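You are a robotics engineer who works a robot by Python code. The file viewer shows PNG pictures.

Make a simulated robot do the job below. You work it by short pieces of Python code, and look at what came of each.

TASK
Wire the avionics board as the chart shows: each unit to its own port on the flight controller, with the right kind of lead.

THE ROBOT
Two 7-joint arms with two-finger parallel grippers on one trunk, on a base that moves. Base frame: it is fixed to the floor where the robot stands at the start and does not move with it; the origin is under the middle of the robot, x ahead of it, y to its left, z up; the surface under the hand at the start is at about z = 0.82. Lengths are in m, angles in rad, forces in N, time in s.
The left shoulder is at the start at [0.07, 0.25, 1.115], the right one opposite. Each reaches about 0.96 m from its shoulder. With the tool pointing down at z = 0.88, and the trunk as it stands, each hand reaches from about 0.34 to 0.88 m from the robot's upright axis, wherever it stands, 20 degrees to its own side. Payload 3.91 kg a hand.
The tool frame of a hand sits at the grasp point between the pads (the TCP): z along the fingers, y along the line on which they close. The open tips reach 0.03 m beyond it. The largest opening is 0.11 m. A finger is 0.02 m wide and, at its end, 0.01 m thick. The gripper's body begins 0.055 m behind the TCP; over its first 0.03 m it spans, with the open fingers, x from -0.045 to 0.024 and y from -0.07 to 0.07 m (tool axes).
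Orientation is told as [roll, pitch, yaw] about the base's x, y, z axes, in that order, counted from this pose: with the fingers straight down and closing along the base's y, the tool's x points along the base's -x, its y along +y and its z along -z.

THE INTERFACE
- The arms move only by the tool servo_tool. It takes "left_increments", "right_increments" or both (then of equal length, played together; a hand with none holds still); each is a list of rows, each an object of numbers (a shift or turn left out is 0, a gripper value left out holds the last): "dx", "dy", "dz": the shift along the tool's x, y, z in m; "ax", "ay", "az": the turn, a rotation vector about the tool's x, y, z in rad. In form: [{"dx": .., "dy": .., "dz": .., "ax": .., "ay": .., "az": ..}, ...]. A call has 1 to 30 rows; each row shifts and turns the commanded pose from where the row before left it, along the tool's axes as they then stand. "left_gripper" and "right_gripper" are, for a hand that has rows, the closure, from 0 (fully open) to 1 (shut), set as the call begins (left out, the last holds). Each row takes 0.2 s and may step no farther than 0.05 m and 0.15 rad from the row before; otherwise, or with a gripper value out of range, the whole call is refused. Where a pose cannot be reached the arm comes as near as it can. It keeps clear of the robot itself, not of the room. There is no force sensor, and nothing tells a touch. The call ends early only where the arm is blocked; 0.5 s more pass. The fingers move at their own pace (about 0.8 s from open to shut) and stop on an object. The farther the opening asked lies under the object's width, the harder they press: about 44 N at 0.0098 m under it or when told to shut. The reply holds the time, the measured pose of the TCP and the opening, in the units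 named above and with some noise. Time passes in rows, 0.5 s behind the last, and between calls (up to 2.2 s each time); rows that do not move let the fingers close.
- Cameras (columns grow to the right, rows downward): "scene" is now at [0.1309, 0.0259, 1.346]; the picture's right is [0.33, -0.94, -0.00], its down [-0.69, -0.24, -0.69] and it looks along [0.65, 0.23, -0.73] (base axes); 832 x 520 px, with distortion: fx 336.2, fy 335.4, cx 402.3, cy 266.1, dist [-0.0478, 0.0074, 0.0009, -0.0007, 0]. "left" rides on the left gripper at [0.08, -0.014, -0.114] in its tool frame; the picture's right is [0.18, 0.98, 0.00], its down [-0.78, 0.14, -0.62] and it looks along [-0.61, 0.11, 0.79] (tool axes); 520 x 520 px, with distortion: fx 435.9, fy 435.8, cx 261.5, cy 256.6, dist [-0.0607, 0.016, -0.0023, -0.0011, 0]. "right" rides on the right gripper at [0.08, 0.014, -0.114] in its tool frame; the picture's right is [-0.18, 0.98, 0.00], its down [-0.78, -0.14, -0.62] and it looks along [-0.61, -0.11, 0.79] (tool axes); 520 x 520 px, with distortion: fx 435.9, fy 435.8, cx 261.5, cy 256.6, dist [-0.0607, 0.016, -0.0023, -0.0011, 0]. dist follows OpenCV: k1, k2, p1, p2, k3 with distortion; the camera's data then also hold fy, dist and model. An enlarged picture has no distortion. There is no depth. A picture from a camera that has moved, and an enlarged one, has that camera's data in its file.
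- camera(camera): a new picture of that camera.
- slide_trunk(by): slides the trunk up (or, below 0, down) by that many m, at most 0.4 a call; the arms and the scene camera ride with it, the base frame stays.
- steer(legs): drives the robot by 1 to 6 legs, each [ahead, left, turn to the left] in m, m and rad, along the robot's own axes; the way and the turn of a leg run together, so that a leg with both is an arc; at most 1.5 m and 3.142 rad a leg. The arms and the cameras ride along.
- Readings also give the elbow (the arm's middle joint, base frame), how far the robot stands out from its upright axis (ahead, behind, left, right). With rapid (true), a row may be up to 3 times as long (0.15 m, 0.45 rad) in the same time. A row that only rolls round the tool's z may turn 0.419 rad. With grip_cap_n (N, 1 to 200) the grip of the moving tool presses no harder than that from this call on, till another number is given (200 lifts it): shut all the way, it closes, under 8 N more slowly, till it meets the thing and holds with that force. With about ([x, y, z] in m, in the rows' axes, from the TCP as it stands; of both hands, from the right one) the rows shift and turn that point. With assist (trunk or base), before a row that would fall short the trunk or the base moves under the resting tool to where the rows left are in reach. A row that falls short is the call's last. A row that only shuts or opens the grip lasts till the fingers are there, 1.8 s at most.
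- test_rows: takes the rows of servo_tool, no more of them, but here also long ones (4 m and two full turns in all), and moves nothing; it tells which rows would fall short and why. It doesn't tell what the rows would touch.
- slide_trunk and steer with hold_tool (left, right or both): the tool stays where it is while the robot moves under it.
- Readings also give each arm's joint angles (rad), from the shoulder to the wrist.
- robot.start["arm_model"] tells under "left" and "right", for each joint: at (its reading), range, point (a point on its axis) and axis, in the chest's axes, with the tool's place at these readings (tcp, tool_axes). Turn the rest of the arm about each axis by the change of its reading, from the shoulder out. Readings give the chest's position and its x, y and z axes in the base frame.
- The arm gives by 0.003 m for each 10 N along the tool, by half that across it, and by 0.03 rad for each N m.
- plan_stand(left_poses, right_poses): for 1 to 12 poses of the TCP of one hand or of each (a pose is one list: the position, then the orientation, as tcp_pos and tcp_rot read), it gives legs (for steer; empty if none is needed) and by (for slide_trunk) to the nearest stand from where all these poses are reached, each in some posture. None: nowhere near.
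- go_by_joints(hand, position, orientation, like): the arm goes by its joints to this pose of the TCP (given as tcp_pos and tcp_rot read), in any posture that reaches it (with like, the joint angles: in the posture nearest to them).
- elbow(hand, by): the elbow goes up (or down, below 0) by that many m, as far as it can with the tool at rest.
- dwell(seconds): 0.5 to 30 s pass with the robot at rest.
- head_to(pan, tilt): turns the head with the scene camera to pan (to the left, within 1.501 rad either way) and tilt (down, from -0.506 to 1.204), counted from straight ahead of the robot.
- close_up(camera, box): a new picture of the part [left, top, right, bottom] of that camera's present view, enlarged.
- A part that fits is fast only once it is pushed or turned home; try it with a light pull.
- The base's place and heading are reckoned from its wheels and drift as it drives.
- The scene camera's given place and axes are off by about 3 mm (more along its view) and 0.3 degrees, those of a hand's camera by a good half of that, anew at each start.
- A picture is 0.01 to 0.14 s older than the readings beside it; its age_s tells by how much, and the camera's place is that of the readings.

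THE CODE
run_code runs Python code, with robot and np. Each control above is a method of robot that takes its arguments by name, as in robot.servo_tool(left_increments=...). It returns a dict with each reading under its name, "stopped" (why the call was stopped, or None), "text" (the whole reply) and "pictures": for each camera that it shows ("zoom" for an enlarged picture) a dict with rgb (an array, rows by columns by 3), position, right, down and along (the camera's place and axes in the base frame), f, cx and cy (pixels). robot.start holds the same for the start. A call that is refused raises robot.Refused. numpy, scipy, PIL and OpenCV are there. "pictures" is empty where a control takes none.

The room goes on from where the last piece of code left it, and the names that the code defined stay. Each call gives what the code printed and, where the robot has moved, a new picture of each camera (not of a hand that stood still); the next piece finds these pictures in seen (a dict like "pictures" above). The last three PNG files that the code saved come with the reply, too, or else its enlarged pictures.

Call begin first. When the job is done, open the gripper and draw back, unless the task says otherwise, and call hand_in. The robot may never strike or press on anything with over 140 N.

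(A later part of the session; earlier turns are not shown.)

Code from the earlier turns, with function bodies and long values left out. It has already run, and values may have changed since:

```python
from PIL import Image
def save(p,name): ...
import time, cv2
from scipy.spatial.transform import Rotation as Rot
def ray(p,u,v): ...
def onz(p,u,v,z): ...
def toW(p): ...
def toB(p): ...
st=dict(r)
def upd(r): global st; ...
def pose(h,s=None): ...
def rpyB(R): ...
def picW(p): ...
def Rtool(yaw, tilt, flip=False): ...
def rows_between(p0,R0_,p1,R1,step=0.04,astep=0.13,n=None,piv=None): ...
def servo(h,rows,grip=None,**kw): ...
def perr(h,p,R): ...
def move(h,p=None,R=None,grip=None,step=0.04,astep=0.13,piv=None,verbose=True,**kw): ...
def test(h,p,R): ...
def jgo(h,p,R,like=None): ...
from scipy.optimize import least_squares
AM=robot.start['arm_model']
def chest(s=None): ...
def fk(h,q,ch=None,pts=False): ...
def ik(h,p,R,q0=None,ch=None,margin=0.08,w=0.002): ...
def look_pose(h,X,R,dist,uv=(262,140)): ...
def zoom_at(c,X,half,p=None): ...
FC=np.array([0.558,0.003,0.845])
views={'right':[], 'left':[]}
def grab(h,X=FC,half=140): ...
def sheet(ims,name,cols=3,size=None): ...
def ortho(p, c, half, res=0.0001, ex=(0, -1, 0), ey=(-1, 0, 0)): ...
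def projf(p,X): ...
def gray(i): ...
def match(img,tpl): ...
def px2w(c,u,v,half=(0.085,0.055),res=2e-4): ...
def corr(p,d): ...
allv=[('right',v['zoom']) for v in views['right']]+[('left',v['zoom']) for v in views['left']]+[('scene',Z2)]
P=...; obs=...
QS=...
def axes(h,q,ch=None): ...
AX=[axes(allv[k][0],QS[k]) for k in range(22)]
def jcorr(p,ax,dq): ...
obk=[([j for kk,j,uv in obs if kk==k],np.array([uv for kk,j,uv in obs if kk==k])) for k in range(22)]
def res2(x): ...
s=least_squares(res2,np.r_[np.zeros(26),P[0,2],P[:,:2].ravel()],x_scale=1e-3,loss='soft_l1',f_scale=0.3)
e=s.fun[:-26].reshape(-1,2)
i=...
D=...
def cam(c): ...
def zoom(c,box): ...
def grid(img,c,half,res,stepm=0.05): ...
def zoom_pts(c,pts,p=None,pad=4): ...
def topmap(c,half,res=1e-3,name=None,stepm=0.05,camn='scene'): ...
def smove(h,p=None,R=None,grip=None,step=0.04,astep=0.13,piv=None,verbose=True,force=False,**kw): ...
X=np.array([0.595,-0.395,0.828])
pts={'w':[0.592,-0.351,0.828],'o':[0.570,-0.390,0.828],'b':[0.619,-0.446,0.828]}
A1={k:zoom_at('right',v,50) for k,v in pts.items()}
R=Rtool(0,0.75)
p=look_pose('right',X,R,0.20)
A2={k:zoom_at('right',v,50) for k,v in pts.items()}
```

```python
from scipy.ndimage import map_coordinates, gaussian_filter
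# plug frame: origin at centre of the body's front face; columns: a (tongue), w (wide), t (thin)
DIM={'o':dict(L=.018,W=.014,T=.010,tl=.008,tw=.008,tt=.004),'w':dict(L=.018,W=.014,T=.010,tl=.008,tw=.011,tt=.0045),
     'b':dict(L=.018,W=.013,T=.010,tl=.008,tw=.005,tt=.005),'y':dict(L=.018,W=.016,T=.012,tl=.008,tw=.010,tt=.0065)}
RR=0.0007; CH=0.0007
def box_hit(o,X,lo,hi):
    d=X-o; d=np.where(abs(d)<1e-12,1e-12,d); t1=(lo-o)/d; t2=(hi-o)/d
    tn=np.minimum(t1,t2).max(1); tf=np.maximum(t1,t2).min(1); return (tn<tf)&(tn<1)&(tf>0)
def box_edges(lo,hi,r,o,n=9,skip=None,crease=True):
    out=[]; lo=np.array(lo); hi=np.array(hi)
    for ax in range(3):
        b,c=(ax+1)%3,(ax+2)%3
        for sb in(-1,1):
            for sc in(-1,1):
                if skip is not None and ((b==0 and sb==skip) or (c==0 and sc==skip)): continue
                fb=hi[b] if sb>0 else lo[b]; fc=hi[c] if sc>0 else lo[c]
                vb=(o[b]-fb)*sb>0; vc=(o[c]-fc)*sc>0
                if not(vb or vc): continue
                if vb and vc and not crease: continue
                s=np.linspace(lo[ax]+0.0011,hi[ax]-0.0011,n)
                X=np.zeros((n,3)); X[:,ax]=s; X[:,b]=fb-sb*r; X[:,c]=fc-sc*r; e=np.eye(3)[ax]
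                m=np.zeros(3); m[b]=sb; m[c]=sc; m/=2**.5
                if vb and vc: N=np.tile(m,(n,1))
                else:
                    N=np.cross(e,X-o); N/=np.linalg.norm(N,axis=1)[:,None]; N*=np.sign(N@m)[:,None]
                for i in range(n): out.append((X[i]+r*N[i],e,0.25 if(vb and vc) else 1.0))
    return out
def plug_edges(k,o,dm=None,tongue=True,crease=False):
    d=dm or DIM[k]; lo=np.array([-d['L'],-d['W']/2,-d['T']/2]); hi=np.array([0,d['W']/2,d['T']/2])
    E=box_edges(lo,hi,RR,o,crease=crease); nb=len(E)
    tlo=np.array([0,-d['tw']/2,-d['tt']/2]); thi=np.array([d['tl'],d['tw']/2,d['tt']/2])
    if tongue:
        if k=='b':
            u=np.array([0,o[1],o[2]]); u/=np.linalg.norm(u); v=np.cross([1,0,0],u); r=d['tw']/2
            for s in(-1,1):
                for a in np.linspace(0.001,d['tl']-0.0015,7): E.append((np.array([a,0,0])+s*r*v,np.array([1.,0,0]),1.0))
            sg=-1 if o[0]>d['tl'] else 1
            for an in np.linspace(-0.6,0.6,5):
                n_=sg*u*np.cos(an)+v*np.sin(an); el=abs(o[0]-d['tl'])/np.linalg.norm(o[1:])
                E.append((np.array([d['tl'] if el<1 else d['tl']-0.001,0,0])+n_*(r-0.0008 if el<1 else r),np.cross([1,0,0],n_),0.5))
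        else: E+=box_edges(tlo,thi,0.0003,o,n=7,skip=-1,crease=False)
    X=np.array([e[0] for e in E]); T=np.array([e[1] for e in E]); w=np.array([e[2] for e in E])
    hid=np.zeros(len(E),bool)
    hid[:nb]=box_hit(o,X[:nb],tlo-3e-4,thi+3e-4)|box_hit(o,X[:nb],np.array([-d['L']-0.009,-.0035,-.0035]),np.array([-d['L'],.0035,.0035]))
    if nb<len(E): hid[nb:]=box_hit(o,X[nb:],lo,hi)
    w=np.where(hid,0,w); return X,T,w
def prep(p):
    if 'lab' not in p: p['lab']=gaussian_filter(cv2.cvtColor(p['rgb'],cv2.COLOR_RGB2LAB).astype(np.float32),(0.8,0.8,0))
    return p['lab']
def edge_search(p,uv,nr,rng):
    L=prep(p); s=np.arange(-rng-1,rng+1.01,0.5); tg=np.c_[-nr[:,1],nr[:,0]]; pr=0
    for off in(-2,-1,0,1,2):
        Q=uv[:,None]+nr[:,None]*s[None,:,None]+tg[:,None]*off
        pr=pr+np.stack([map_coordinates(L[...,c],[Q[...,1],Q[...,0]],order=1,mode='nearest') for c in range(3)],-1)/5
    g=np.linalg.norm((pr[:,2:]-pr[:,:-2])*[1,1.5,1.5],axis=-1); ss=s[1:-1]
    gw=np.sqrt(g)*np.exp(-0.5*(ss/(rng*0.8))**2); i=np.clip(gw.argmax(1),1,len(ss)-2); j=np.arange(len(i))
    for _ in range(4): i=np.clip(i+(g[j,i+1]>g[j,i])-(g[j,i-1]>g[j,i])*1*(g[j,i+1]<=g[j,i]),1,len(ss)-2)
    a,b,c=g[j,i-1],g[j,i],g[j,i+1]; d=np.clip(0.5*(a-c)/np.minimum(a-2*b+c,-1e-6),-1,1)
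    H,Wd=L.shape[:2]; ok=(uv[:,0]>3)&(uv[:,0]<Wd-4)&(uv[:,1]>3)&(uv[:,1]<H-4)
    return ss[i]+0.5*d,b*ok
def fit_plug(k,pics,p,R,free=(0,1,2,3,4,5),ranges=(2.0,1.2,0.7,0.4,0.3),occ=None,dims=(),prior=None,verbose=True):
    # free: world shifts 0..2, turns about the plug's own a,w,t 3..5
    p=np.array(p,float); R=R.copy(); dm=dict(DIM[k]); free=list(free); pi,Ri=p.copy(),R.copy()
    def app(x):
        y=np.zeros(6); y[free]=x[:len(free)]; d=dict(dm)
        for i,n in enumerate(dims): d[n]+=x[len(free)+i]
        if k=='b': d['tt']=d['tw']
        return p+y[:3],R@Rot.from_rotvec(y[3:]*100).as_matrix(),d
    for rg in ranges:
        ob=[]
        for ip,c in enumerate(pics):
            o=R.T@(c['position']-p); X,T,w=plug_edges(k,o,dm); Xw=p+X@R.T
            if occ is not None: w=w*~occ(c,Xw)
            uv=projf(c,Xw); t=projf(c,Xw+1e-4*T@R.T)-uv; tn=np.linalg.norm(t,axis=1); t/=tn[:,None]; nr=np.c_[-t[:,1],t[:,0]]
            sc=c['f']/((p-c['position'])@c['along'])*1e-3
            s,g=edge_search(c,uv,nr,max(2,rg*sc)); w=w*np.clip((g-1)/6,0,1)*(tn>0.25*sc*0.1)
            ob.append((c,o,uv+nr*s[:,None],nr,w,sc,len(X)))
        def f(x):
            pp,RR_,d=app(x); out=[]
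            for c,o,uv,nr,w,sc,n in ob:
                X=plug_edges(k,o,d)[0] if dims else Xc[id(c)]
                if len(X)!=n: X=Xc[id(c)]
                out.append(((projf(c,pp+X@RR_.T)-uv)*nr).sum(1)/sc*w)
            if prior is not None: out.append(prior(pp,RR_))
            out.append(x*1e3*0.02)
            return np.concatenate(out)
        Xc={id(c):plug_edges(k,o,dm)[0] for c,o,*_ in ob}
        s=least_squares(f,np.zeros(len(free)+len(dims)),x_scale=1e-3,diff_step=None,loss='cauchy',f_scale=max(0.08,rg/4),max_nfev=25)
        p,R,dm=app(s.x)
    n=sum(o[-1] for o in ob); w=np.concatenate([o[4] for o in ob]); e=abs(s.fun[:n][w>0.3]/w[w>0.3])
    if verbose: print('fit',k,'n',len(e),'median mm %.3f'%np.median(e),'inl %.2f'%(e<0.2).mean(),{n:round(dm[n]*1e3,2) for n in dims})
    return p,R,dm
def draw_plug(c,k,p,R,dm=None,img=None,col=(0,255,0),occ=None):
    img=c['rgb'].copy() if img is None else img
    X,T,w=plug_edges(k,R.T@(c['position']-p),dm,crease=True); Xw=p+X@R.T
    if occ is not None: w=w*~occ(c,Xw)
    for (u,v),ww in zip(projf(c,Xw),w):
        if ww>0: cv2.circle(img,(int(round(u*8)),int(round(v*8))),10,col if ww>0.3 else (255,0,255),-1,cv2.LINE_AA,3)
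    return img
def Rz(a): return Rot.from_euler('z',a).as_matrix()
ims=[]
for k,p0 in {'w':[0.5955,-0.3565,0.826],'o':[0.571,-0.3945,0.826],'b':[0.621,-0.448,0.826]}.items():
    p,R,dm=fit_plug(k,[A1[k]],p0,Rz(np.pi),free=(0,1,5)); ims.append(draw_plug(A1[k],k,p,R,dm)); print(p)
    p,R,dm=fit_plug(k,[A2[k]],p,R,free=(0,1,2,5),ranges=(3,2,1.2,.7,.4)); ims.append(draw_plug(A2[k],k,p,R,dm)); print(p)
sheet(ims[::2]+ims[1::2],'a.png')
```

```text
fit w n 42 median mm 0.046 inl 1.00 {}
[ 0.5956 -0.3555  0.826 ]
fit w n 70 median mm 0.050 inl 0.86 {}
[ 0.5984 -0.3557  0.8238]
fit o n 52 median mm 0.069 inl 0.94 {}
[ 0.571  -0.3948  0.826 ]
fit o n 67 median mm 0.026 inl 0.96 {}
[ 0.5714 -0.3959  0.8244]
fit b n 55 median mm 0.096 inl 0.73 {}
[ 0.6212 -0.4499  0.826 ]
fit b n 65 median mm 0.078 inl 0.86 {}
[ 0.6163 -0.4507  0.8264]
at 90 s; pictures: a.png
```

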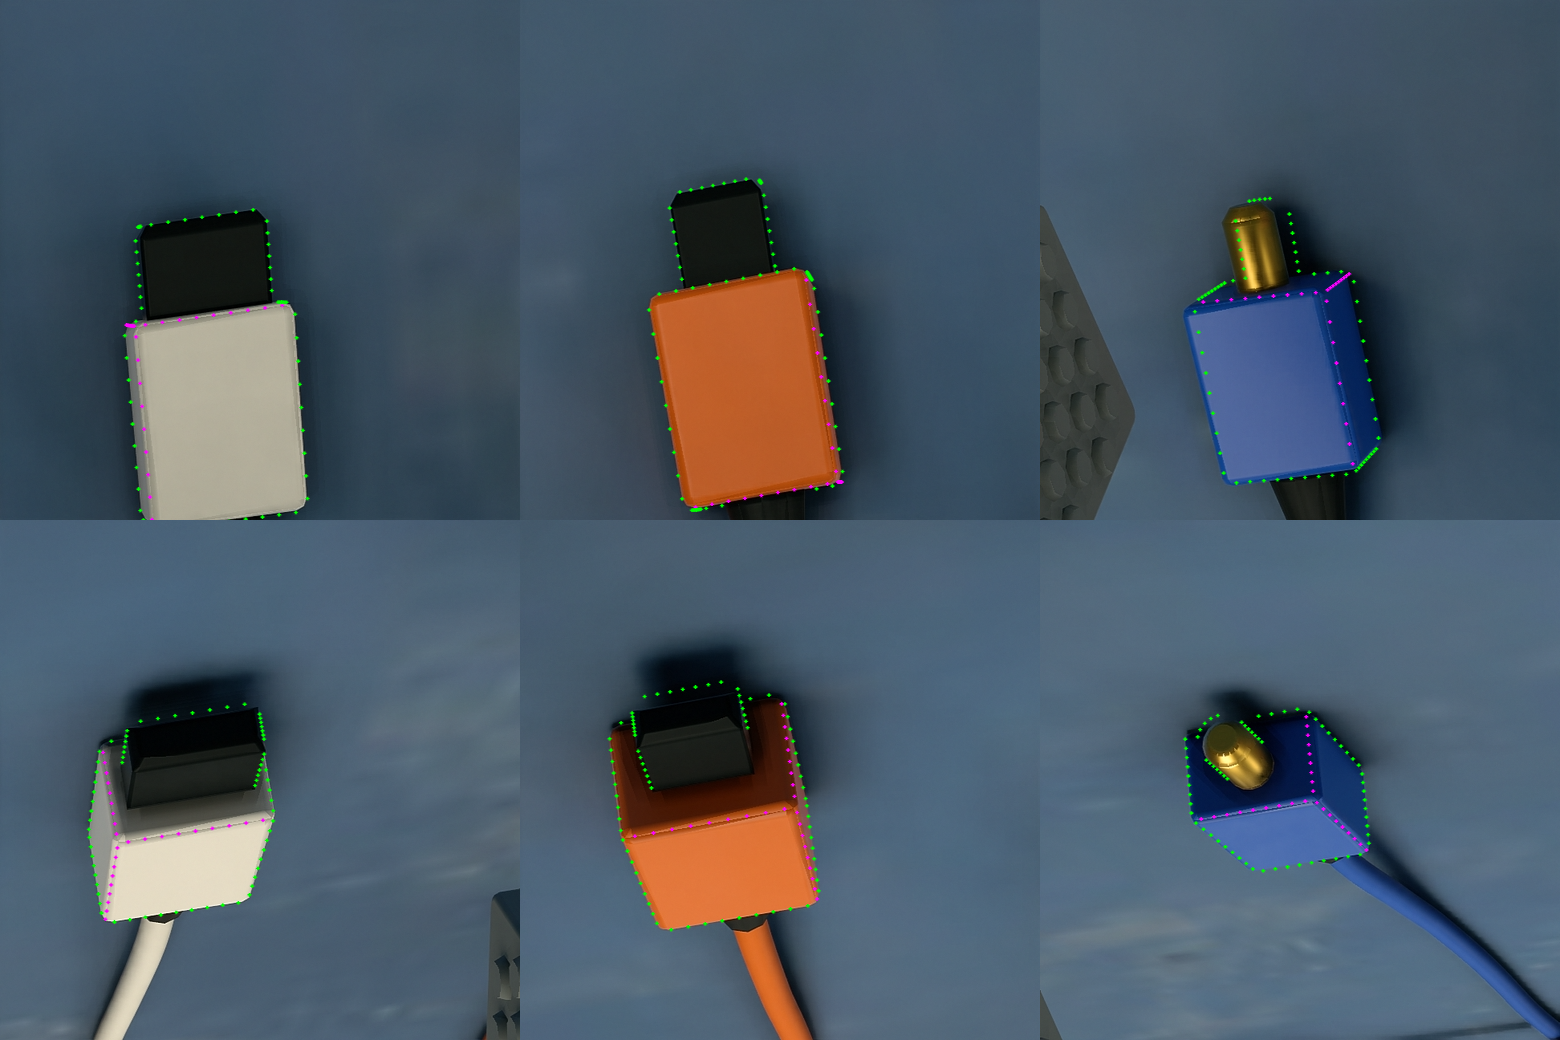

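```python
DIM['b']['W']=0.014
def plug_edges(k,o,dm=None,tongue=True,crease=False):
    d=dm or DIM[k]; lo=np.array([-d['L'],-d['W']/2,-d['T']/2]); hi=np.array([0,d['W']/2,d['T']/2])
    E=box_edges(lo,hi,RR,o,crease=crease); nb=len(E); cl,ci=0.001,0.0007
    tlo=np.array([0,-d['tw']/2,-d['tt']/2]); thi=np.array([d['tl'],d['tw']/2,d['tt']/2])
    if k=='b':
        u=np.array([0,o[1],o[2]]); u/=np.linalg.norm(u); v=np.cross([1,0,0],u); r=d['tw']/2
        for s in(-1,1):
            for a in np.linspace(0.001,d['tl']-0.0015,7): E.append((np.array([a,0,0])+s*r*v,np.array([1.,0,0]),1.0))
        sg=-1 if o[0]>d['tl'] else 1; el=abs(o[0]-d['tl'])/np.linalg.norm(o[1:])<cl/ci
        for an in np.linspace(-0.6,0.6,5):
            n_=sg*u*np.cos(an)+v*np.sin(an)
            E.append((np.array([d['tl'] if el else d['tl']-cl,0,0])+n_*(r-ci if el else r),np.cross([1,0,0],n_),0.5))
    else:
        for X,e,w in box_edges(tlo,thi,0.0001,o,n=7,skip=-1,crease=False):
            X=X.copy()
            if e[0]==0:
                j=2 if e[1] else 1; sg=np.sign(X[j])
                if abs(o[0]-X[0])/max(abs(o[j]-X[j]),1e-9)<cl/ci: X[j]-=sg*ci
                else: X[0]-=cl
            E.append((X,e,w))
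    X=np.array([e[0] for e in E]); T=np.array([e[1] for e in E]); w=np.array([e[2] for e in E])
    hid=np.zeros(len(E),bool)
    hid[:nb]=box_hit(o,X[:nb],tlo-3e-4,thi+3e-4)|box_hit(o,X[:nb],np.array([-d['L']-0.009,-.0035,-.0035]),np.array([-d['L'],.0035,.0035]))
    hid[nb:]=box_hit(o,X[nb:],lo,hi)
    return X,T,np.where(hid,0,w)
def coarse(k,c,p,R,span=0.006,angs=(0,),axis=(0,0,1),plane=((1,0,0),(0,1,0)),occ=None,stepm=3e-4):
    p=np.array(p,float); sc=c['f']/((p-c['position'])@c['along'])
    L=gaussian_filter(prep(c),(stepm*sc*0.7,stepm*sc*0.7,0))*[1,1.5,1.5]; gy,gx=np.gradient(L,axis=(0,1)); H,Wd=L.shape[:2]
    g=np.arange(-span,span+1e-9,stepm); G=np.array([[a,b] for a in g for b in g])@np.array(plane,float); best=(-1,)
    for an in angs:
        Ra=Rot.from_rotvec(np.array(axis)*an).as_matrix(); Rn=Ra@R; ctr=p-R[:,0]*0.006; pn=ctr+Rn[:,0]*0.006
        X,T,w=plug_edges(k,Rn.T@(c['position']-pn)); Xw=pn+X@Rn.T
        if occ is not None: w=w*~occ(c,Xw)
        t=projf(c,Xw+1e-4*T@Rn.T)-projf(c,Xw); tn=np.linalg.norm(t,axis=1); t/=tn[:,None]; w=w*tn/tn.max()
        uv=np.round(projf(c,(Xw[None]+G[:,None]).reshape(-1,3))).astype(int).reshape(len(G),-1,2)
        u=np.clip(uv[...,0],0,Wd-1); v=np.clip(uv[...,1],0,H-1)
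        m=np.linalg.norm(gx[v,u]*(-t[:,1])[None,:,None]+gy[v,u]*t[:,0][None,:,None],axis=-1)
        s=(np.sqrt(m)*w).sum(1)/w.sum(); i=s.argmax()
        if s[i]>best[0]: best=(s[i],pn+G[i],Rn)
    return best[1],best[2]
ims=[]
for k,p0 in {'w':[0.5955,-0.3565,0.825],'o':[0.571,-0.3945,0.825],'b':[0.621,-0.448,0.825]}.items():
    p,R=coarse(k,A1[k],p0,Rz(np.pi),angs=np.arange(-.15,.16,.05))
    p,R,dm=fit_plug(k,[A1[k]],p,R,free=(0,1,5),ranges=(.6,.4,.3),dims=('L','W','tl','tw')); ims.append(draw_plug(A1[k],k,p,R,dm)); print(p)
    p,R=coarse(k,A2[k],p,R)
    p,R,dm=fit_plug(k,[A2[k]],p,R,free=(0,1,2,5),ranges=(.6,.4,.3),dims=('T','tw')); ims.append(draw_plug(A2[k],k,p,R,dm)); print(p)
sheet(ims[::2]+ims[1::2],'a.png',3,360)
def gw(w): return 1-w/0.11
smove('right',[0.52,-0.40,1.0],Rtool(0,0.3),grip=gw(0.014))
smove('left',[0.50,0.40,1.0],Rtool(0,0.3),grip=gw(0.014))
upd(robot.dwell(seconds=0.5))
ims=[]
for h in('left','right'):
    p,R=pose(h); z=zoom_at(h,p+R@[0,0,0.012],85); im=z['rgb'].copy(); w=st[h+'_width']
    for s in(-1,1):
        for poly in ([[.01,s*w/2,-.03],[.01,s*w/2,.03],[.01,s*(w/2+.01),.03],[.01,s*(w/2+.01),-.03]],[[.01,s*w/2,.03],[-.01,s*w/2,.03],[-.01,s*w/2,-.03]]):
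            cv2.polylines(im,[np.round(projf(z,p+np.array(poly)@R.T)).astype(np.int32)],False,(255,255,0),1,cv2.LINE_AA)
    ims.append(im)
sheet(ims,'b.png')
```

```text
fit w n 43 median mm 0.026 inl 1.00 {'L': np.float64(17.84), 'W': np.float64(13.94), 'tl': np.float64(8.07), 'tw': np.float64(10.61)}
[ 0.5956 -0.3552  0.825 ]
fit w n 70 median mm 0.041 inl 1.00 {'T': np.float64(9.37), 'tw': np.float64(10.93)}
[ 0.5964 -0.356   0.8249]
fit o n 52 median mm 0.016 inl 1.00 {'L': np.float64(17.94), 'W': np.float64(13.94), 'tl': np.float64(7.99), 'tw': np.float64(7.78)}
[ 0.5709 -0.395   0.825 ]
fit o n 66 median mm 0.026 inl 1.00 {'T': np.float64(10.34), 'tw': np.float64(8.06)}
[ 0.5721 -0.396   0.8239]
fit b n 68 median mm 0.013 inl 1.00 {'L': np.float64(17.82), 'W': np.float64(13.72), 'tl': np.float64(7.91), 'tw': np.float64(4.9)}
[ 0.6215 -0.4512  0.825 ]
fit b n 68 median mm 0.016 inl 0.96 {'T': np.float64(9.92), 'tw': np.float64(5.03)}
[ 0.6244 -0.4532  0.8235]
right at [ 0.5203 -0.3998  1.0011] err mm [-0.3 -0.2 -1.1] mrad [ 1. -0.  3.] w 0.0138 q [1.847, 1.314, -2.042, 2.079, -1.836, 1.143, -2.32]
left at [0.5027 0.4012 0.9985] err mm [-2.7 -1.2  1.5] mrad [ 2.  2. -2.] w 0.0135 q [1.22, 1.379, -1.353, 2.136, 1.232, -1.279, 0.798]
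at 94 s; pictures: scene, right, left, a.png, b.png
```

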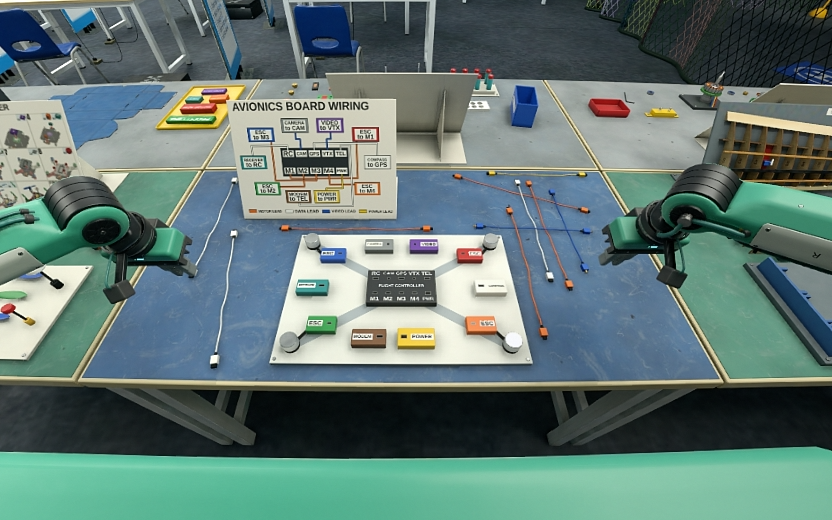

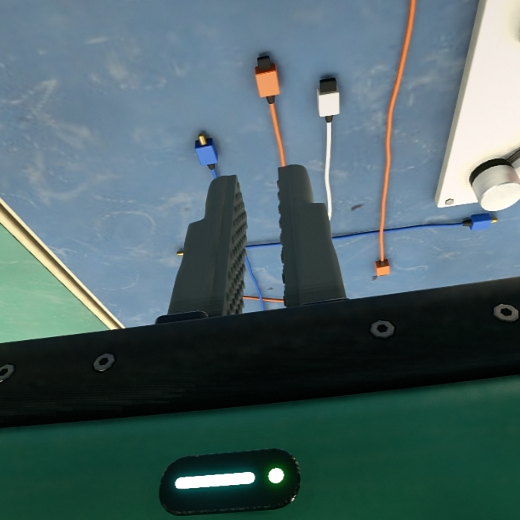

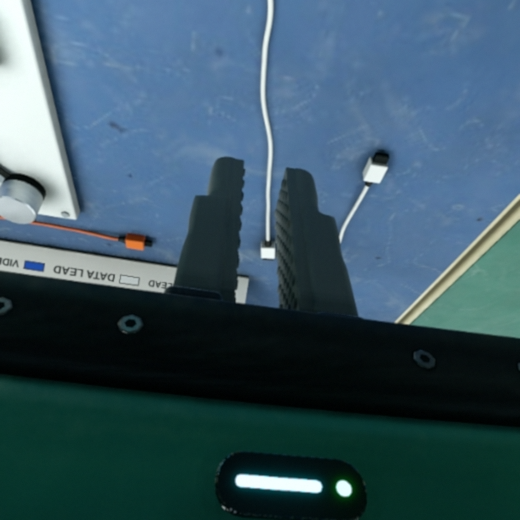

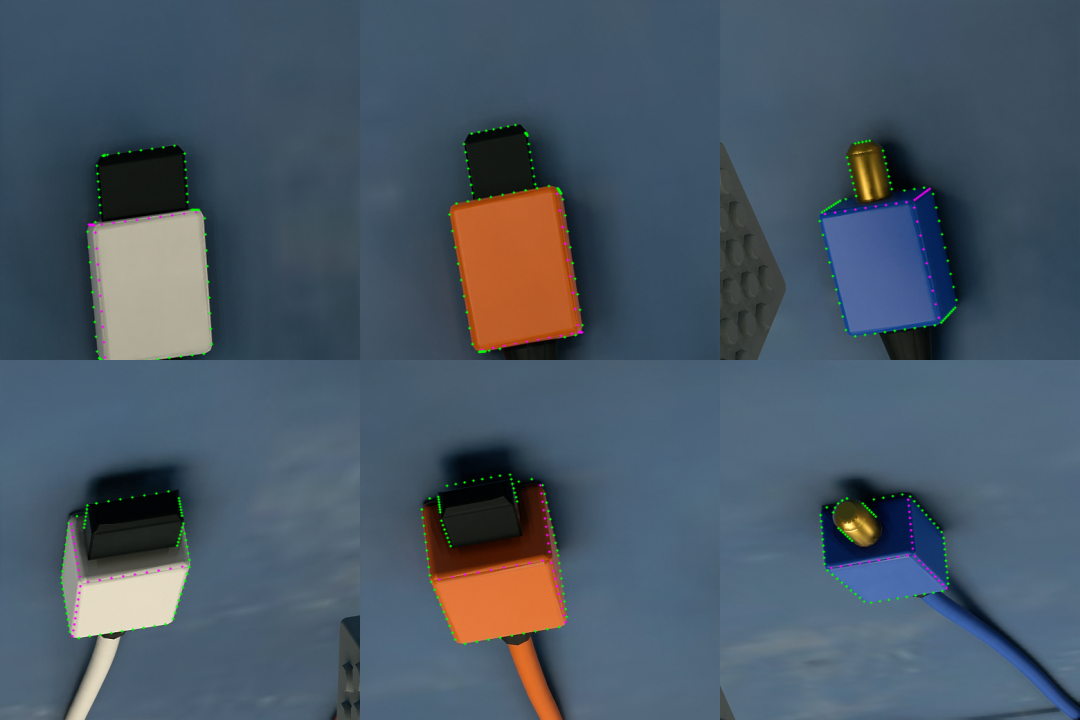

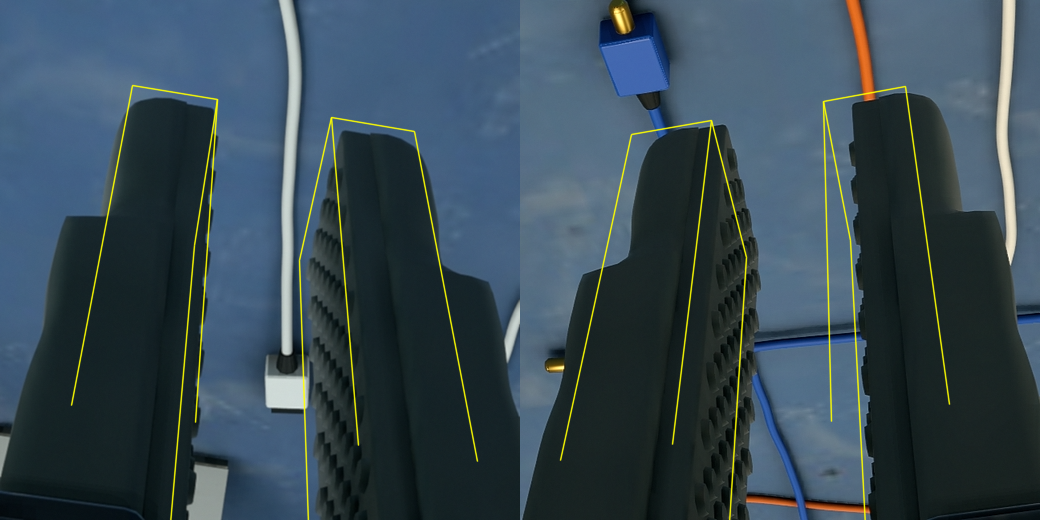

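```python
S=cam('scene'); print(S['position'])
p=np.array([0.52,0.06,1.13]); ctr=p+np.array([0,-0.06,0]); d=ctr-S['position']; d/=np.linalg.norm(d)
zt=np.array([0,1.,0]); zt-=d*(zt@d); zt/=np.linalg.norm(zt)
def toolgrid(img,c,half,res,names):
    img=img.copy(); H,Wd=img.shape[:2]
    for a in np.arange(-.3,.3,.01):
        u=int(round((a-c[0])/res+(Wd-1)/2)); v=int(round((a-c[1])/res+(H-1)/2)); big=abs(round(a*100))%2==0
        if big: cv2.putText(img,'%d'%round(a*1000),(u-12,12),0,0.35,(255,255,0),1); cv2.putText(img,'%d'%round(a*1000),(0,v+4),0,0.35,(255,255,0),1)
        for b in np.arange(-.3,.3,.01): cv2.circle(img,(u,int(round((b-c[1])/res+(H-1)/2))),1,(255,0,255),-1)
    return img
for nm,Rr in (('side',np.stack([np.cross(-d,zt),-d,zt],1)),('side2',np.stack([np.cross(d,zt),d,zt],1)),('front',np.stack([-d,np.cross(zt,-d),zt],1))):
    print(nm,test('right',p,Rr))
```

```text
[0.1291 0.0013 1.4616]
side right hand would fall short: row 6 (row 6: joint 7 at its end (1 is at the shoulder); short by 0.05 m and 0.175 rad; another posture of the arm reaches the last pose; with assist the robot looks for a place from which the rows are in reach)
side2 every row is in reach
front every row is in reach
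at 94 s; pictures: scene
```

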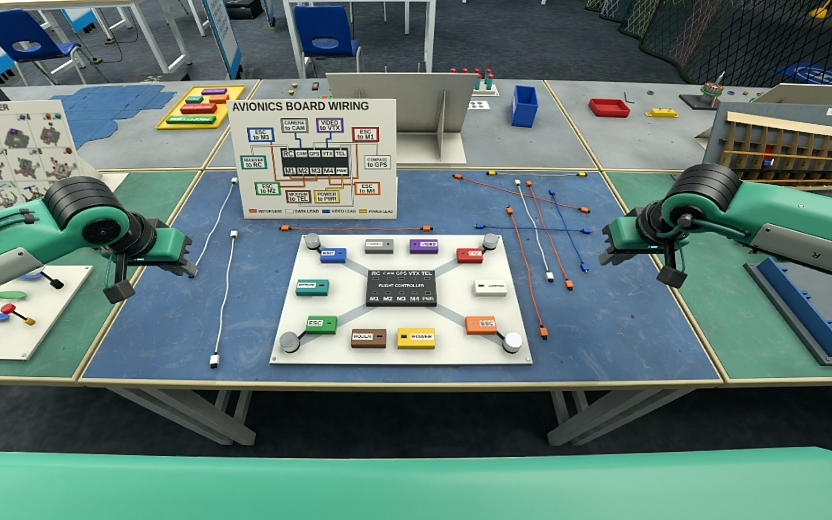

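```python
smove('right',[0.52,-0.25,1.13],None)
smove('right',p,np.stack([-d,np.cross(zt,-d),zt],1),grip=gw(0.024)); upd(robot.dwell(seconds=0.5))
pp,R=pose('right'); c=pp+R@[0,0,-0.07]
z=zoom_at('scene',c,90); im1=toolgrid(ortho(z,c,(0.13,0.10),3e-4,R[:,2],R[:,1]),(-0.07,0),None,3e-4,None)
smove('right',p,np.stack([np.cross(d,zt),d,zt],1)); upd(robot.dwell(seconds=0.5))
pp,R=pose('right'); c=pp+R@[0.015,0,-0.07]
z=zoom_at('scene',c,90); im2=toolgrid(ortho(z,c,(0.13,0.10),3e-4,R[:,2],R[:,0]),(-0.07,0.015),None,3e-4,None)
c=pp+R@[0,-0.015,0.005]; z=zoom_at('scene',c,44); im3=toolgrid(ortho(z,c,(0.04,0.03),1e-4,R[:,2],R[:,0]),(0.005,0),None,1e-4,None)
sheet([im1,im2],'a.png'); sheet([im3],'b.png')
```

```text
right at [ 0.5154 -0.2497  1.1297] err mm [ 4.6 -0.3  0.3] mrad [-0.  0.  2.] w 0.0138 q [2.051, 0.993, -1.904, 2.168, -1.595, 1.363, -1.983]
right at [0.5203 0.0596 1.1272] err mm [-0.3  0.4  2.8] mrad [-3. -0. -4.] w 0.0239 q [1.124, 0.632, -1.304, 1.909, -0.609, 0.38, -2.15]
right at [0.5203 0.0599 1.1318] err mm [-0.3  0.1 -1.8] mrad [3. 7. 2.] w 0.0239 q [1.372, 0.658, -1.593, 1.922, 0.049, 0.304, -1.134]
at 103 s; pictures: scene, right, a.png, b.png
```

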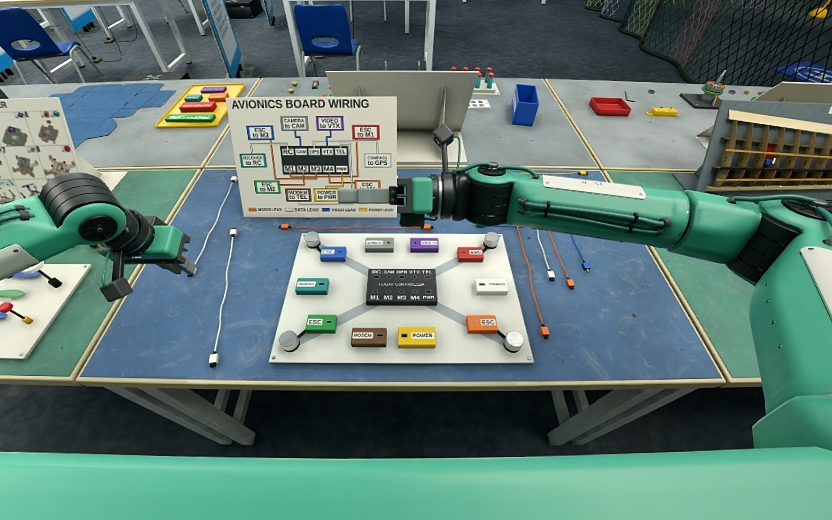

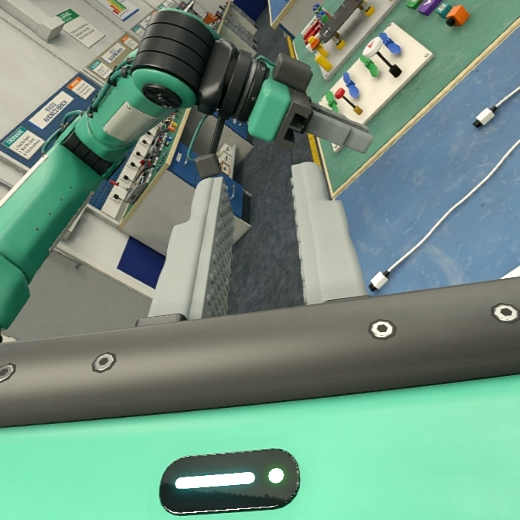

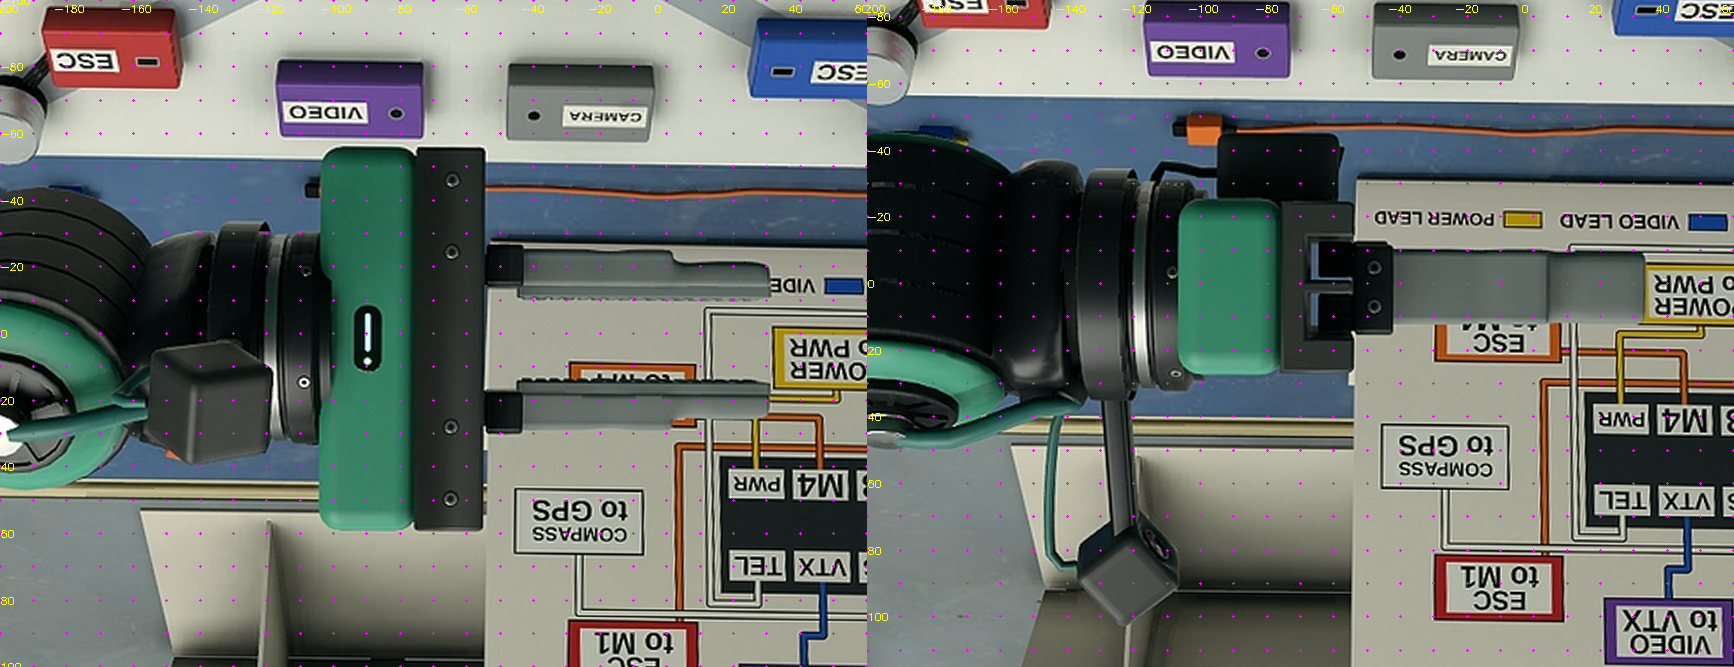

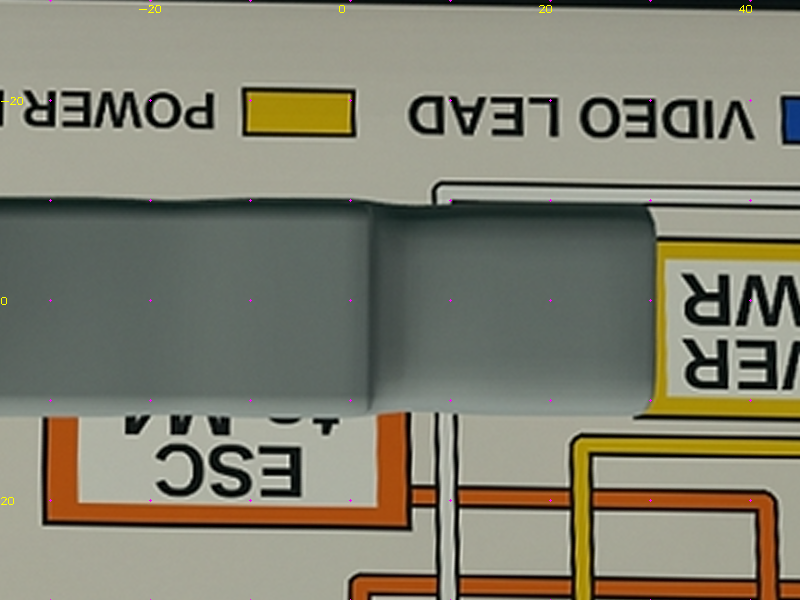

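```python
smove('right',[0.50,-0.40,1.10],Rtool(0,0.2),grip=gw(0.04)); upd(robot.dwell(seconds=0.5))
BY=-0.012
SK={'o':(0.0094,0.0048),'w':(0.0124,0.0054),'b':(0.0062,0.0062),'y':(0.0114,0.0074)}; RIM=0.0007
def sock_edges(k,dm=None,yaw=None):
    a,b,rim=dm if dm is not None else (*SK[k],RIM); X=[];T=[]
    for e in(0,rim):
        if k=='b':
            for an in np.linspace(0,2*np.pi,20,endpoint=False): X.append([(a/2+e)*np.cos(an),(a/2+e)*np.sin(an),0]); T.append([-np.sin(an),np.cos(an),0])
        else:
            for s in(-1,1):
                for t in np.linspace(-1,1,8): X.append([s*(b/2+e),t*(a/2-7e-4),0]); T.append([0,1,0])
                for t in np.linspace(-1,1,4): X.append([t*(b/2-7e-4),s*(a/2+e),0]); T.append([1,0,0])
    Rr=Rz(BY if yaw is None else yaw); return np.array(X)@Rr.T,np.array(T,float)@Rr.T
def fit_sock(c,k,S0,span=0.004,occ=None,dims=False,ranges=(0.3,0.25),verbose=False):
    S0=np.array(S0,float); d=S0-c['position']; dist=np.linalg.norm(d); d/=dist
    e1=np.cross(d,[0,0,1.]); e1/=np.linalg.norm(e1); e2=np.cross(d,e1); E=np.array([e1,e2]); sc=c['f']/((S0-c['position'])@c['along'])
    X,T=sock_edges(k); t=projf(c,S0+X+1e-4*T)-projf(c,S0+X); t/=np.linalg.norm(t,axis=1)[:,None]; nr=np.c_[-t[:,1],t[:,0]]
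    L=prep(c)*[1,1.5,1.5]; gy,gx=np.gradient(L,axis=(0,1)); H,Wd=L.shape[:2]
    g=np.arange(-span,span+1e-9,max(1e-4,0.6/sc)); G=np.array([[a,b] for a in g for b in g])@E
    PX=(S0+X)[None]+G[:,None]; uv=np.round(projf(c,PX.reshape(-1,3))).astype(int).reshape(len(G),-1,2); u=np.clip(uv[...,0],0,Wd-1); v=np.clip(uv[...,1],0,H-1)
    m=np.sqrt(np.linalg.norm(gx[v,u]*nr[None,:,:1]+gy[v,u]*nr[None,:,1:],axis=-1))-0.6*np.sqrt(np.linalg.norm(gx[v,u]*t[None,:,:1]+gy[v,u]*t[None,:,1:],axis=-1))
    if occ is not None: m=m*~occ(c,PX.reshape(-1,3)).reshape(m.shape)
    sco=m.mean(1); Sx=S0+G[sco.argmax()]; dm=np.array([*SK[k],RIM])
    for rg in ranges:
        X,T=sock_edges(k,dm); uv=projf(c,Sx+X); s,gg=edge_search(c,uv,nr,max(1.5,rg*sc*1e-3)); w=np.clip((gg-1)/8,0,1)
        if occ is not None: w=w*~occ(c,Sx+X)
        tgt=uv+nr*s[:,None]
        def f(x):
            Xx=sock_edges(k,dm+x[2:])[0] if dims else X
            return np.r_[((projf(c,Sx+x[:2]@E+Xx)-tgt)*nr).sum(1)/sc*1e3*w,x*20]
        r_=least_squares(f,np.zeros(5 if dims else 2),x_scale=1e-3,loss='cauchy',f_scale=0.08); Sx=Sx+r_.x[:2]@E
        if dims: dm=dm+r_.x[2:]
    if verbose: print('sock score %.2f'%sco.max(),'shift mm',np.round((Sx-S0)*1e3,2),np.round(dm*1e3,2) if dims else '')
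    return Sx,dm
def draw_sock(c,k,Sx,img=None):
    img=c['rgb'].copy() if img is None else img
    for u,v in projf(c,Sx+sock_edges(k)[0]): cv2.circle(img,(int(round(u*8)),int(round(v*8))),7,(255,0,0),-1,cv2.LINE_AA,3)
    return img
SOCK={'RC':('w',.582,.0565),'CAM':('b',.5815,.0275),'GPS':('w',.581,-.0015),'VTX':('b',.5805,-.0305),'TEL':('w',.580,-.0595),
'M1':('o',.542,.057),'M2':('o',.5417,.028),'M3':('o',.5413,-.001),'M4':('o',.541,-.030),'PWR':('y',.5405,-.059),
'CAMERA':('b',.686,.030),'VIDEO':('b',.685,-.036),'BLUE':('o',.658,.145),'RED':('o',.654,-.150),'RECEIVER':('w',.564,.177),'COMPASS':('w',.558,-.179),'GREEN':('o',.469,.148),'ORANGE':('o',.4645,-.1475),'MODEM':('w',.437,.0435),'POWER':('y',.436,-.005)}
c=corr(views['right'][9]['zoom'],D['right'])
for n in list(SOCK)[:10]:
    k,x,y=SOCK[n]; print(n,end=' '); fit_sock(c,k,[x,y,.85],dims=True,verbose=True)
S=cam('scene'); SP={}; ims=[]; SZ={}
for n,(k,x,y) in SOCK.items():
    z=zoom_at('scene',[x,y,.85],44,S); SZ[n]=z; Sx,_=fit_sock(z,k,[x,y,.85]); SP[n]=onz(z,*projf(z,Sx)[0],0.85); print(n,SP[n])
    u,v=projf(z,Sx)[0].astype(int); ims.append(cv2.resize(draw_sock(z,k,Sx)[v-25:v+25,u-35:u+35],None,fx=3,fy=3))
sheet(ims,'a.png',5)
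```

```text
right at [ 0.4997 -0.4012  1.0986] err mm [0.3 1.2 1.4] mrad [-5. -4.  1.] w 0.0397 q [1.972, 1.339, -1.878, 2.08, -1.58, 1.45, -2.409]
RC sock score 5.46 shift mm [-0.37  1.16  0.18] [12.13  4.96  0.86]
CAM sock score 5.72 shift mm [-0.29  1.11  0.07] [5.73 6.2  0.84]
GPS sock score 5.66 shift mm [-0.19  1.01 -0.03] [12.14  4.99  0.84]
VTX sock score 5.20 shift mm [-0.16  0.97 -0.13] [5.8  6.2  0.81]
TEL sock score 5.00 shift mm [-0.07  0.9  -0.2 ] [12.14  5.03  0.81]
M1 sock score 4.92 shift mm [-0.09  1.17  0.32] [9.04 4.83 0.85]
M2 sock score 4.97 shift mm [-0.98  1.19 -0.04] [9.08 4.84 0.84]
M3 sock score 4.82 shift mm [-0.2   1.08  0.01] [9.09 4.85 0.83]
M4 sock score 4.81 shift mm [-1.07  1.03 -0.33] [9.12 4.86 0.81]
PWR sock score 4.64 shift mm [-0.63  0.95 -0.33] [11.17  7.1   0.78]
RC [0.5816 0.0563 0.85  ]
CAM [0.5812 0.0273 0.85  ]
GPS [ 0.5808 -0.0017  0.85  ]
VTX [ 0.5803 -0.0306  0.85  ]
TEL [ 0.5798 -0.0596  0.85  ]
M1 [0.5417 0.0568 0.85  ]
M2 [0.5412 0.0279 0.85  ]
M3 [ 0.541  -0.0011  0.85  ]
M4 [ 0.54 -0.03  0.85]
PWR [ 0.5399 -0.059   0.85  ]
CAMERA [0.6864 0.0297 0.85  ]
VIDEO [ 0.6849 -0.0361  0.85  ]
BLUE [0.6583 0.1451 0.85  ]
RED [ 0.6534 -0.1506  0.85  ]
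RECEIVER [0.5634 0.1763 0.85  ]
COMPASS [ 0.5583 -0.1792  0.85  ]
GREEN [0.4679 0.1477 0.85  ]
ORANGE [ 0.4641 -0.1479  0.85  ]
MODEM [0.4367 0.0432 0.85  ]
POWER [ 0.4359 -0.0053  0.85  ]
at 109 s; pictures: scene, right, a.png
```

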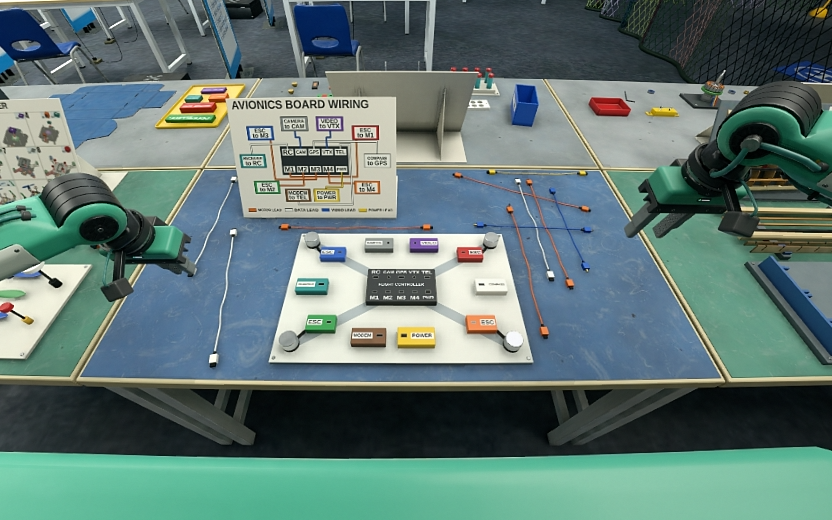

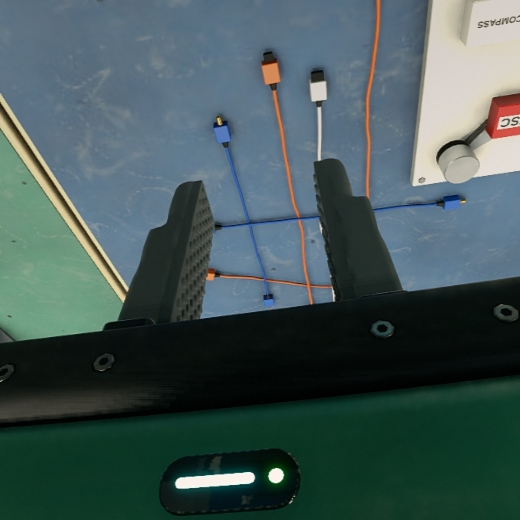

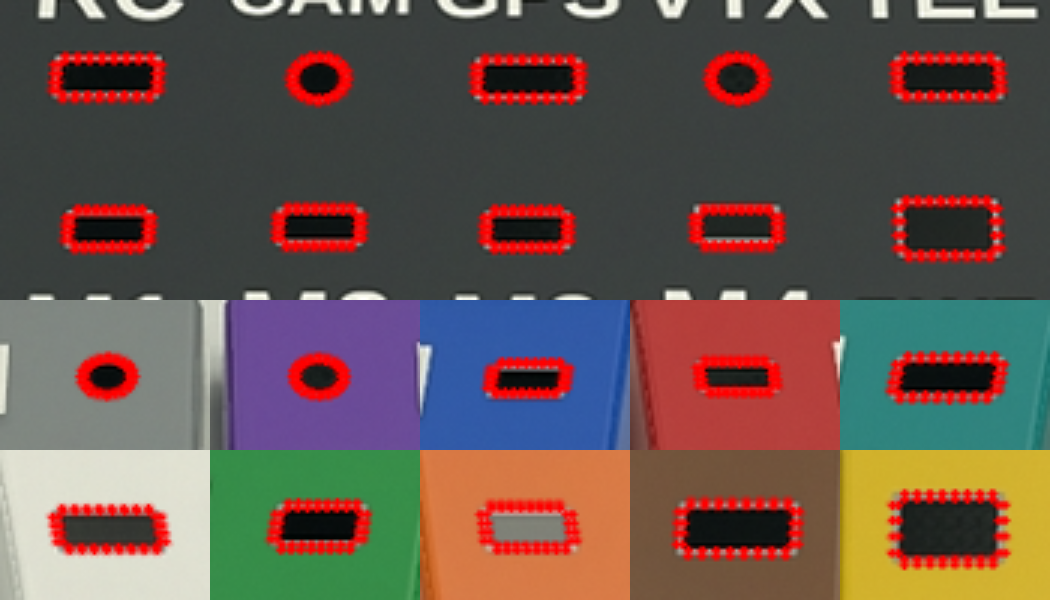

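```python
SK={'o':(0.00905,0.0044),'w':(0.01205,0.0049),'b':(0.0058,0.0058),'y':(0.0111,0.0070)}; RIM=0.00082
c=corr(views['right'][9]['zoom'],D['right'])
for n in ('M1','M2','M3','RC','PWR'):
    print(n,end=' '); fit_sock(c,SOCK[n][0],SP[n],dims=True,verbose=True)
DIM['o']['tt']=0.0035; DIM['w']['tt']=0.004; DIM['y']['tt']=0.006
YOFF={'right':0.0023,'left':0.0004}; ZT=0.8195
def grasp_frame(h,th,k='o',c1=0.001,c2=0.0015,side=False):
    a=np.array([np.cos(th),0,np.sin(th)]); up=np.array([np.sin(th),0,-np.cos(th)]); hh=(DIM[k]['W'] if side else DIM[k]['T'])/2
    O=a*(np.array([.01,0,.03])@a+c2)+up*(np.array([-.01,0,.03])@up+hh-c1)+[0,YOFF[h],0]
    Rg=np.stack([a,np.cross(up,a),up],1)
    if side: Rg=Rg@Rot.from_euler('x',np.pi/2).as_matrix()
    return O,Rg
def tool_for(pp,Rp,G):
    R=Rp@G[1].T; return np.array(pp)-R@G[0],R
G=grasp_frame('right',np.radians(50)); print(G)
p,R=tool_for([0.4405,-0.298,0.8245+0.05],Rz(np.pi),G); print(p,R); print(test('right',p,R)); print(ik('right',p,R))
p,R=tool_for([0.4405,-0.298,0.8245],Rz(np.pi),G); print(test('right',p,R)); print(ik('right',p,R))
```

```text
M1 sock score 5.62 shift mm [-0.22  1.33  0.33] [9.04 3.97 0.87]
M2 sock score 5.34 shift mm [-0.12  1.27  0.19] [9.06 3.99 0.85]
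M3 sock score 5.54 shift mm [-0.35  1.19 -0.02] [9.07 4.   0.85]
RC sock score 5.98 shift mm [-0.01  1.33  0.38] [12.12  4.95  0.86]
PWR sock score 5.06 shift mm [-0.02  0.99 -0.19] [11.16  7.1   0.78]
(array([0.0023, 0.0023, 0.0384]), array([[ 0.6428,  0.    ,  0.766 ],
       [ 0.    , -1.    ,  0.    ],
       [ 0.766 ,  0.    , -0.6428]]))
[ 0.4714 -0.3003  0.8974] [[-0.6428  0.     -0.766 ]
 [ 0.      1.      0.    ]
 [ 0.766   0.     -0.6428]]
every row is in reach
(array([ 1.4526,  0.761 , -1.9684,  1.4873, -1.0581,  1.7677, -2.4751]), np.float64(3.082103856771176e-05))
every row is in reach
(array([ 1.3626,  0.72  , -1.9657,  1.4041, -1.1042,  1.7213, -2.5229]), np.float64(3.453327044635336e-05))
at 109 s; pictures: scene
```

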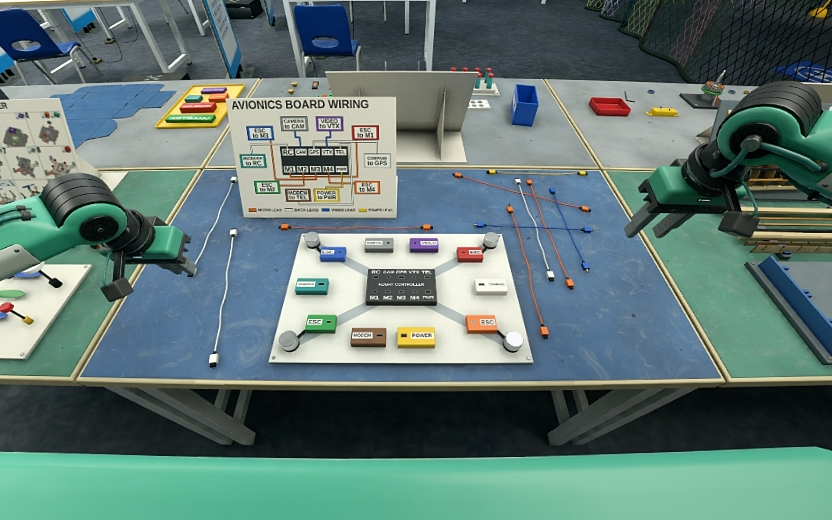

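```python
SK['o']=(0.00905,0.004); DIM['o']['tt']=0.003
def finger_occ(h,margin=0.0008):
    p,R=pose(h); w=max(st[h+'_width'],0.0115)/2; y0=YOFF[h]
    boxes=[]
    for s in(-1,1):
        for th,z0,z1 in((0.0115,0.0,0.030),(0.016,-0.06,0.003)):
            ys=sorted([y0+s*(w-margin*0.5),y0+s*(w+th+margin)]); boxes.append((np.array([-.01-margin,ys[0],z0]),np.array([.01+margin,ys[1],z1+margin])))
    boxes.append((np.array([-.025,-.058,-.105]),np.array([.025,.058,-.054])))
    def occ(c,X):
        o=R.T@(c['position']-p); Xt=(X-p)@R; m=np.zeros(len(X),bool)
        for lo,hi in boxes: m|=box_hit(o,Xt,lo,hi)
        return m
    return occ
def settle(): upd(robot.dwell(seconds=0.5))
def locate(h,k,p0,R0_,span=0.008,da=0.2,freez=True,show='a.png',free=None):
    z=zoom_at(h,np.array(p0)-R0_[:,0]*0.006,62); occ=finger_occ(h)
    p,R=coarse(k,z,p0,R0_,span=span,angs=np.arange(-da,da+1e-6,0.05),occ=occ,stepm=4e-4)
    ax=5 if abs(R[2,2])>0.7 else 4
    p,R,_=fit_plug(k,[z],p,R,free=(0,1,ax),ranges=(.8,.5,.3),occ=occ,verbose=False)
    p2,R2,_=fit_plug(k,[z],p,R,free=free or (0,1,2,ax),ranges=(.5,.3,.3),occ=occ)
    print('plug fixed-z',p,'free',p2,'yaw deg %.1f'%np.degrees(np.arctan2(R2[1,0],R2[0,0])),'a_z %.3f'%R2[2,0])
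    if freez: p,R=p2,R2
    im=draw_plug(z,k,p,R,occ=occ)
    if show: Image.fromarray(im).save(show)
    return p,R
pl=np.array([0.441,-0.299,0.8245])
p,R=tool_for(pl+[0,0,0.08],Rz(np.pi),G); smove('right',p,R,grip=gw(0.030))
p,R=tool_for(pl+[0,0,0.025],Rz(np.pi),G); smove('right',p,R); settle()
pl,Rl=locate('right','o',pl,Rz(np.pi))
```

```text
right at [ 0.4716 -0.3022  0.9269] err mm [0.3 0.9 0.5] mrad [ 2.  4. -4.] w 0.0299 q [1.588, 0.768, -2.077, 1.55, -0.981, 1.747, -2.473]
right at [ 0.473  -0.3003  0.8718] err mm [-1.1 -1.   0.6] mrad [ 1. -6. -6.] w 0.0299 q [1.491, 0.719, -2.094, 1.464, -1.016, 1.688, -2.524]
fit o n 73 median mm 0.025 inl 1.00 {}
plug fixed-z [ 0.4459 -0.3     0.8245] free [ 0.4459 -0.3     0.8246] yaw deg 178.8 a_z 0.000
at 114 s; pictures: scene, right, a.png
```

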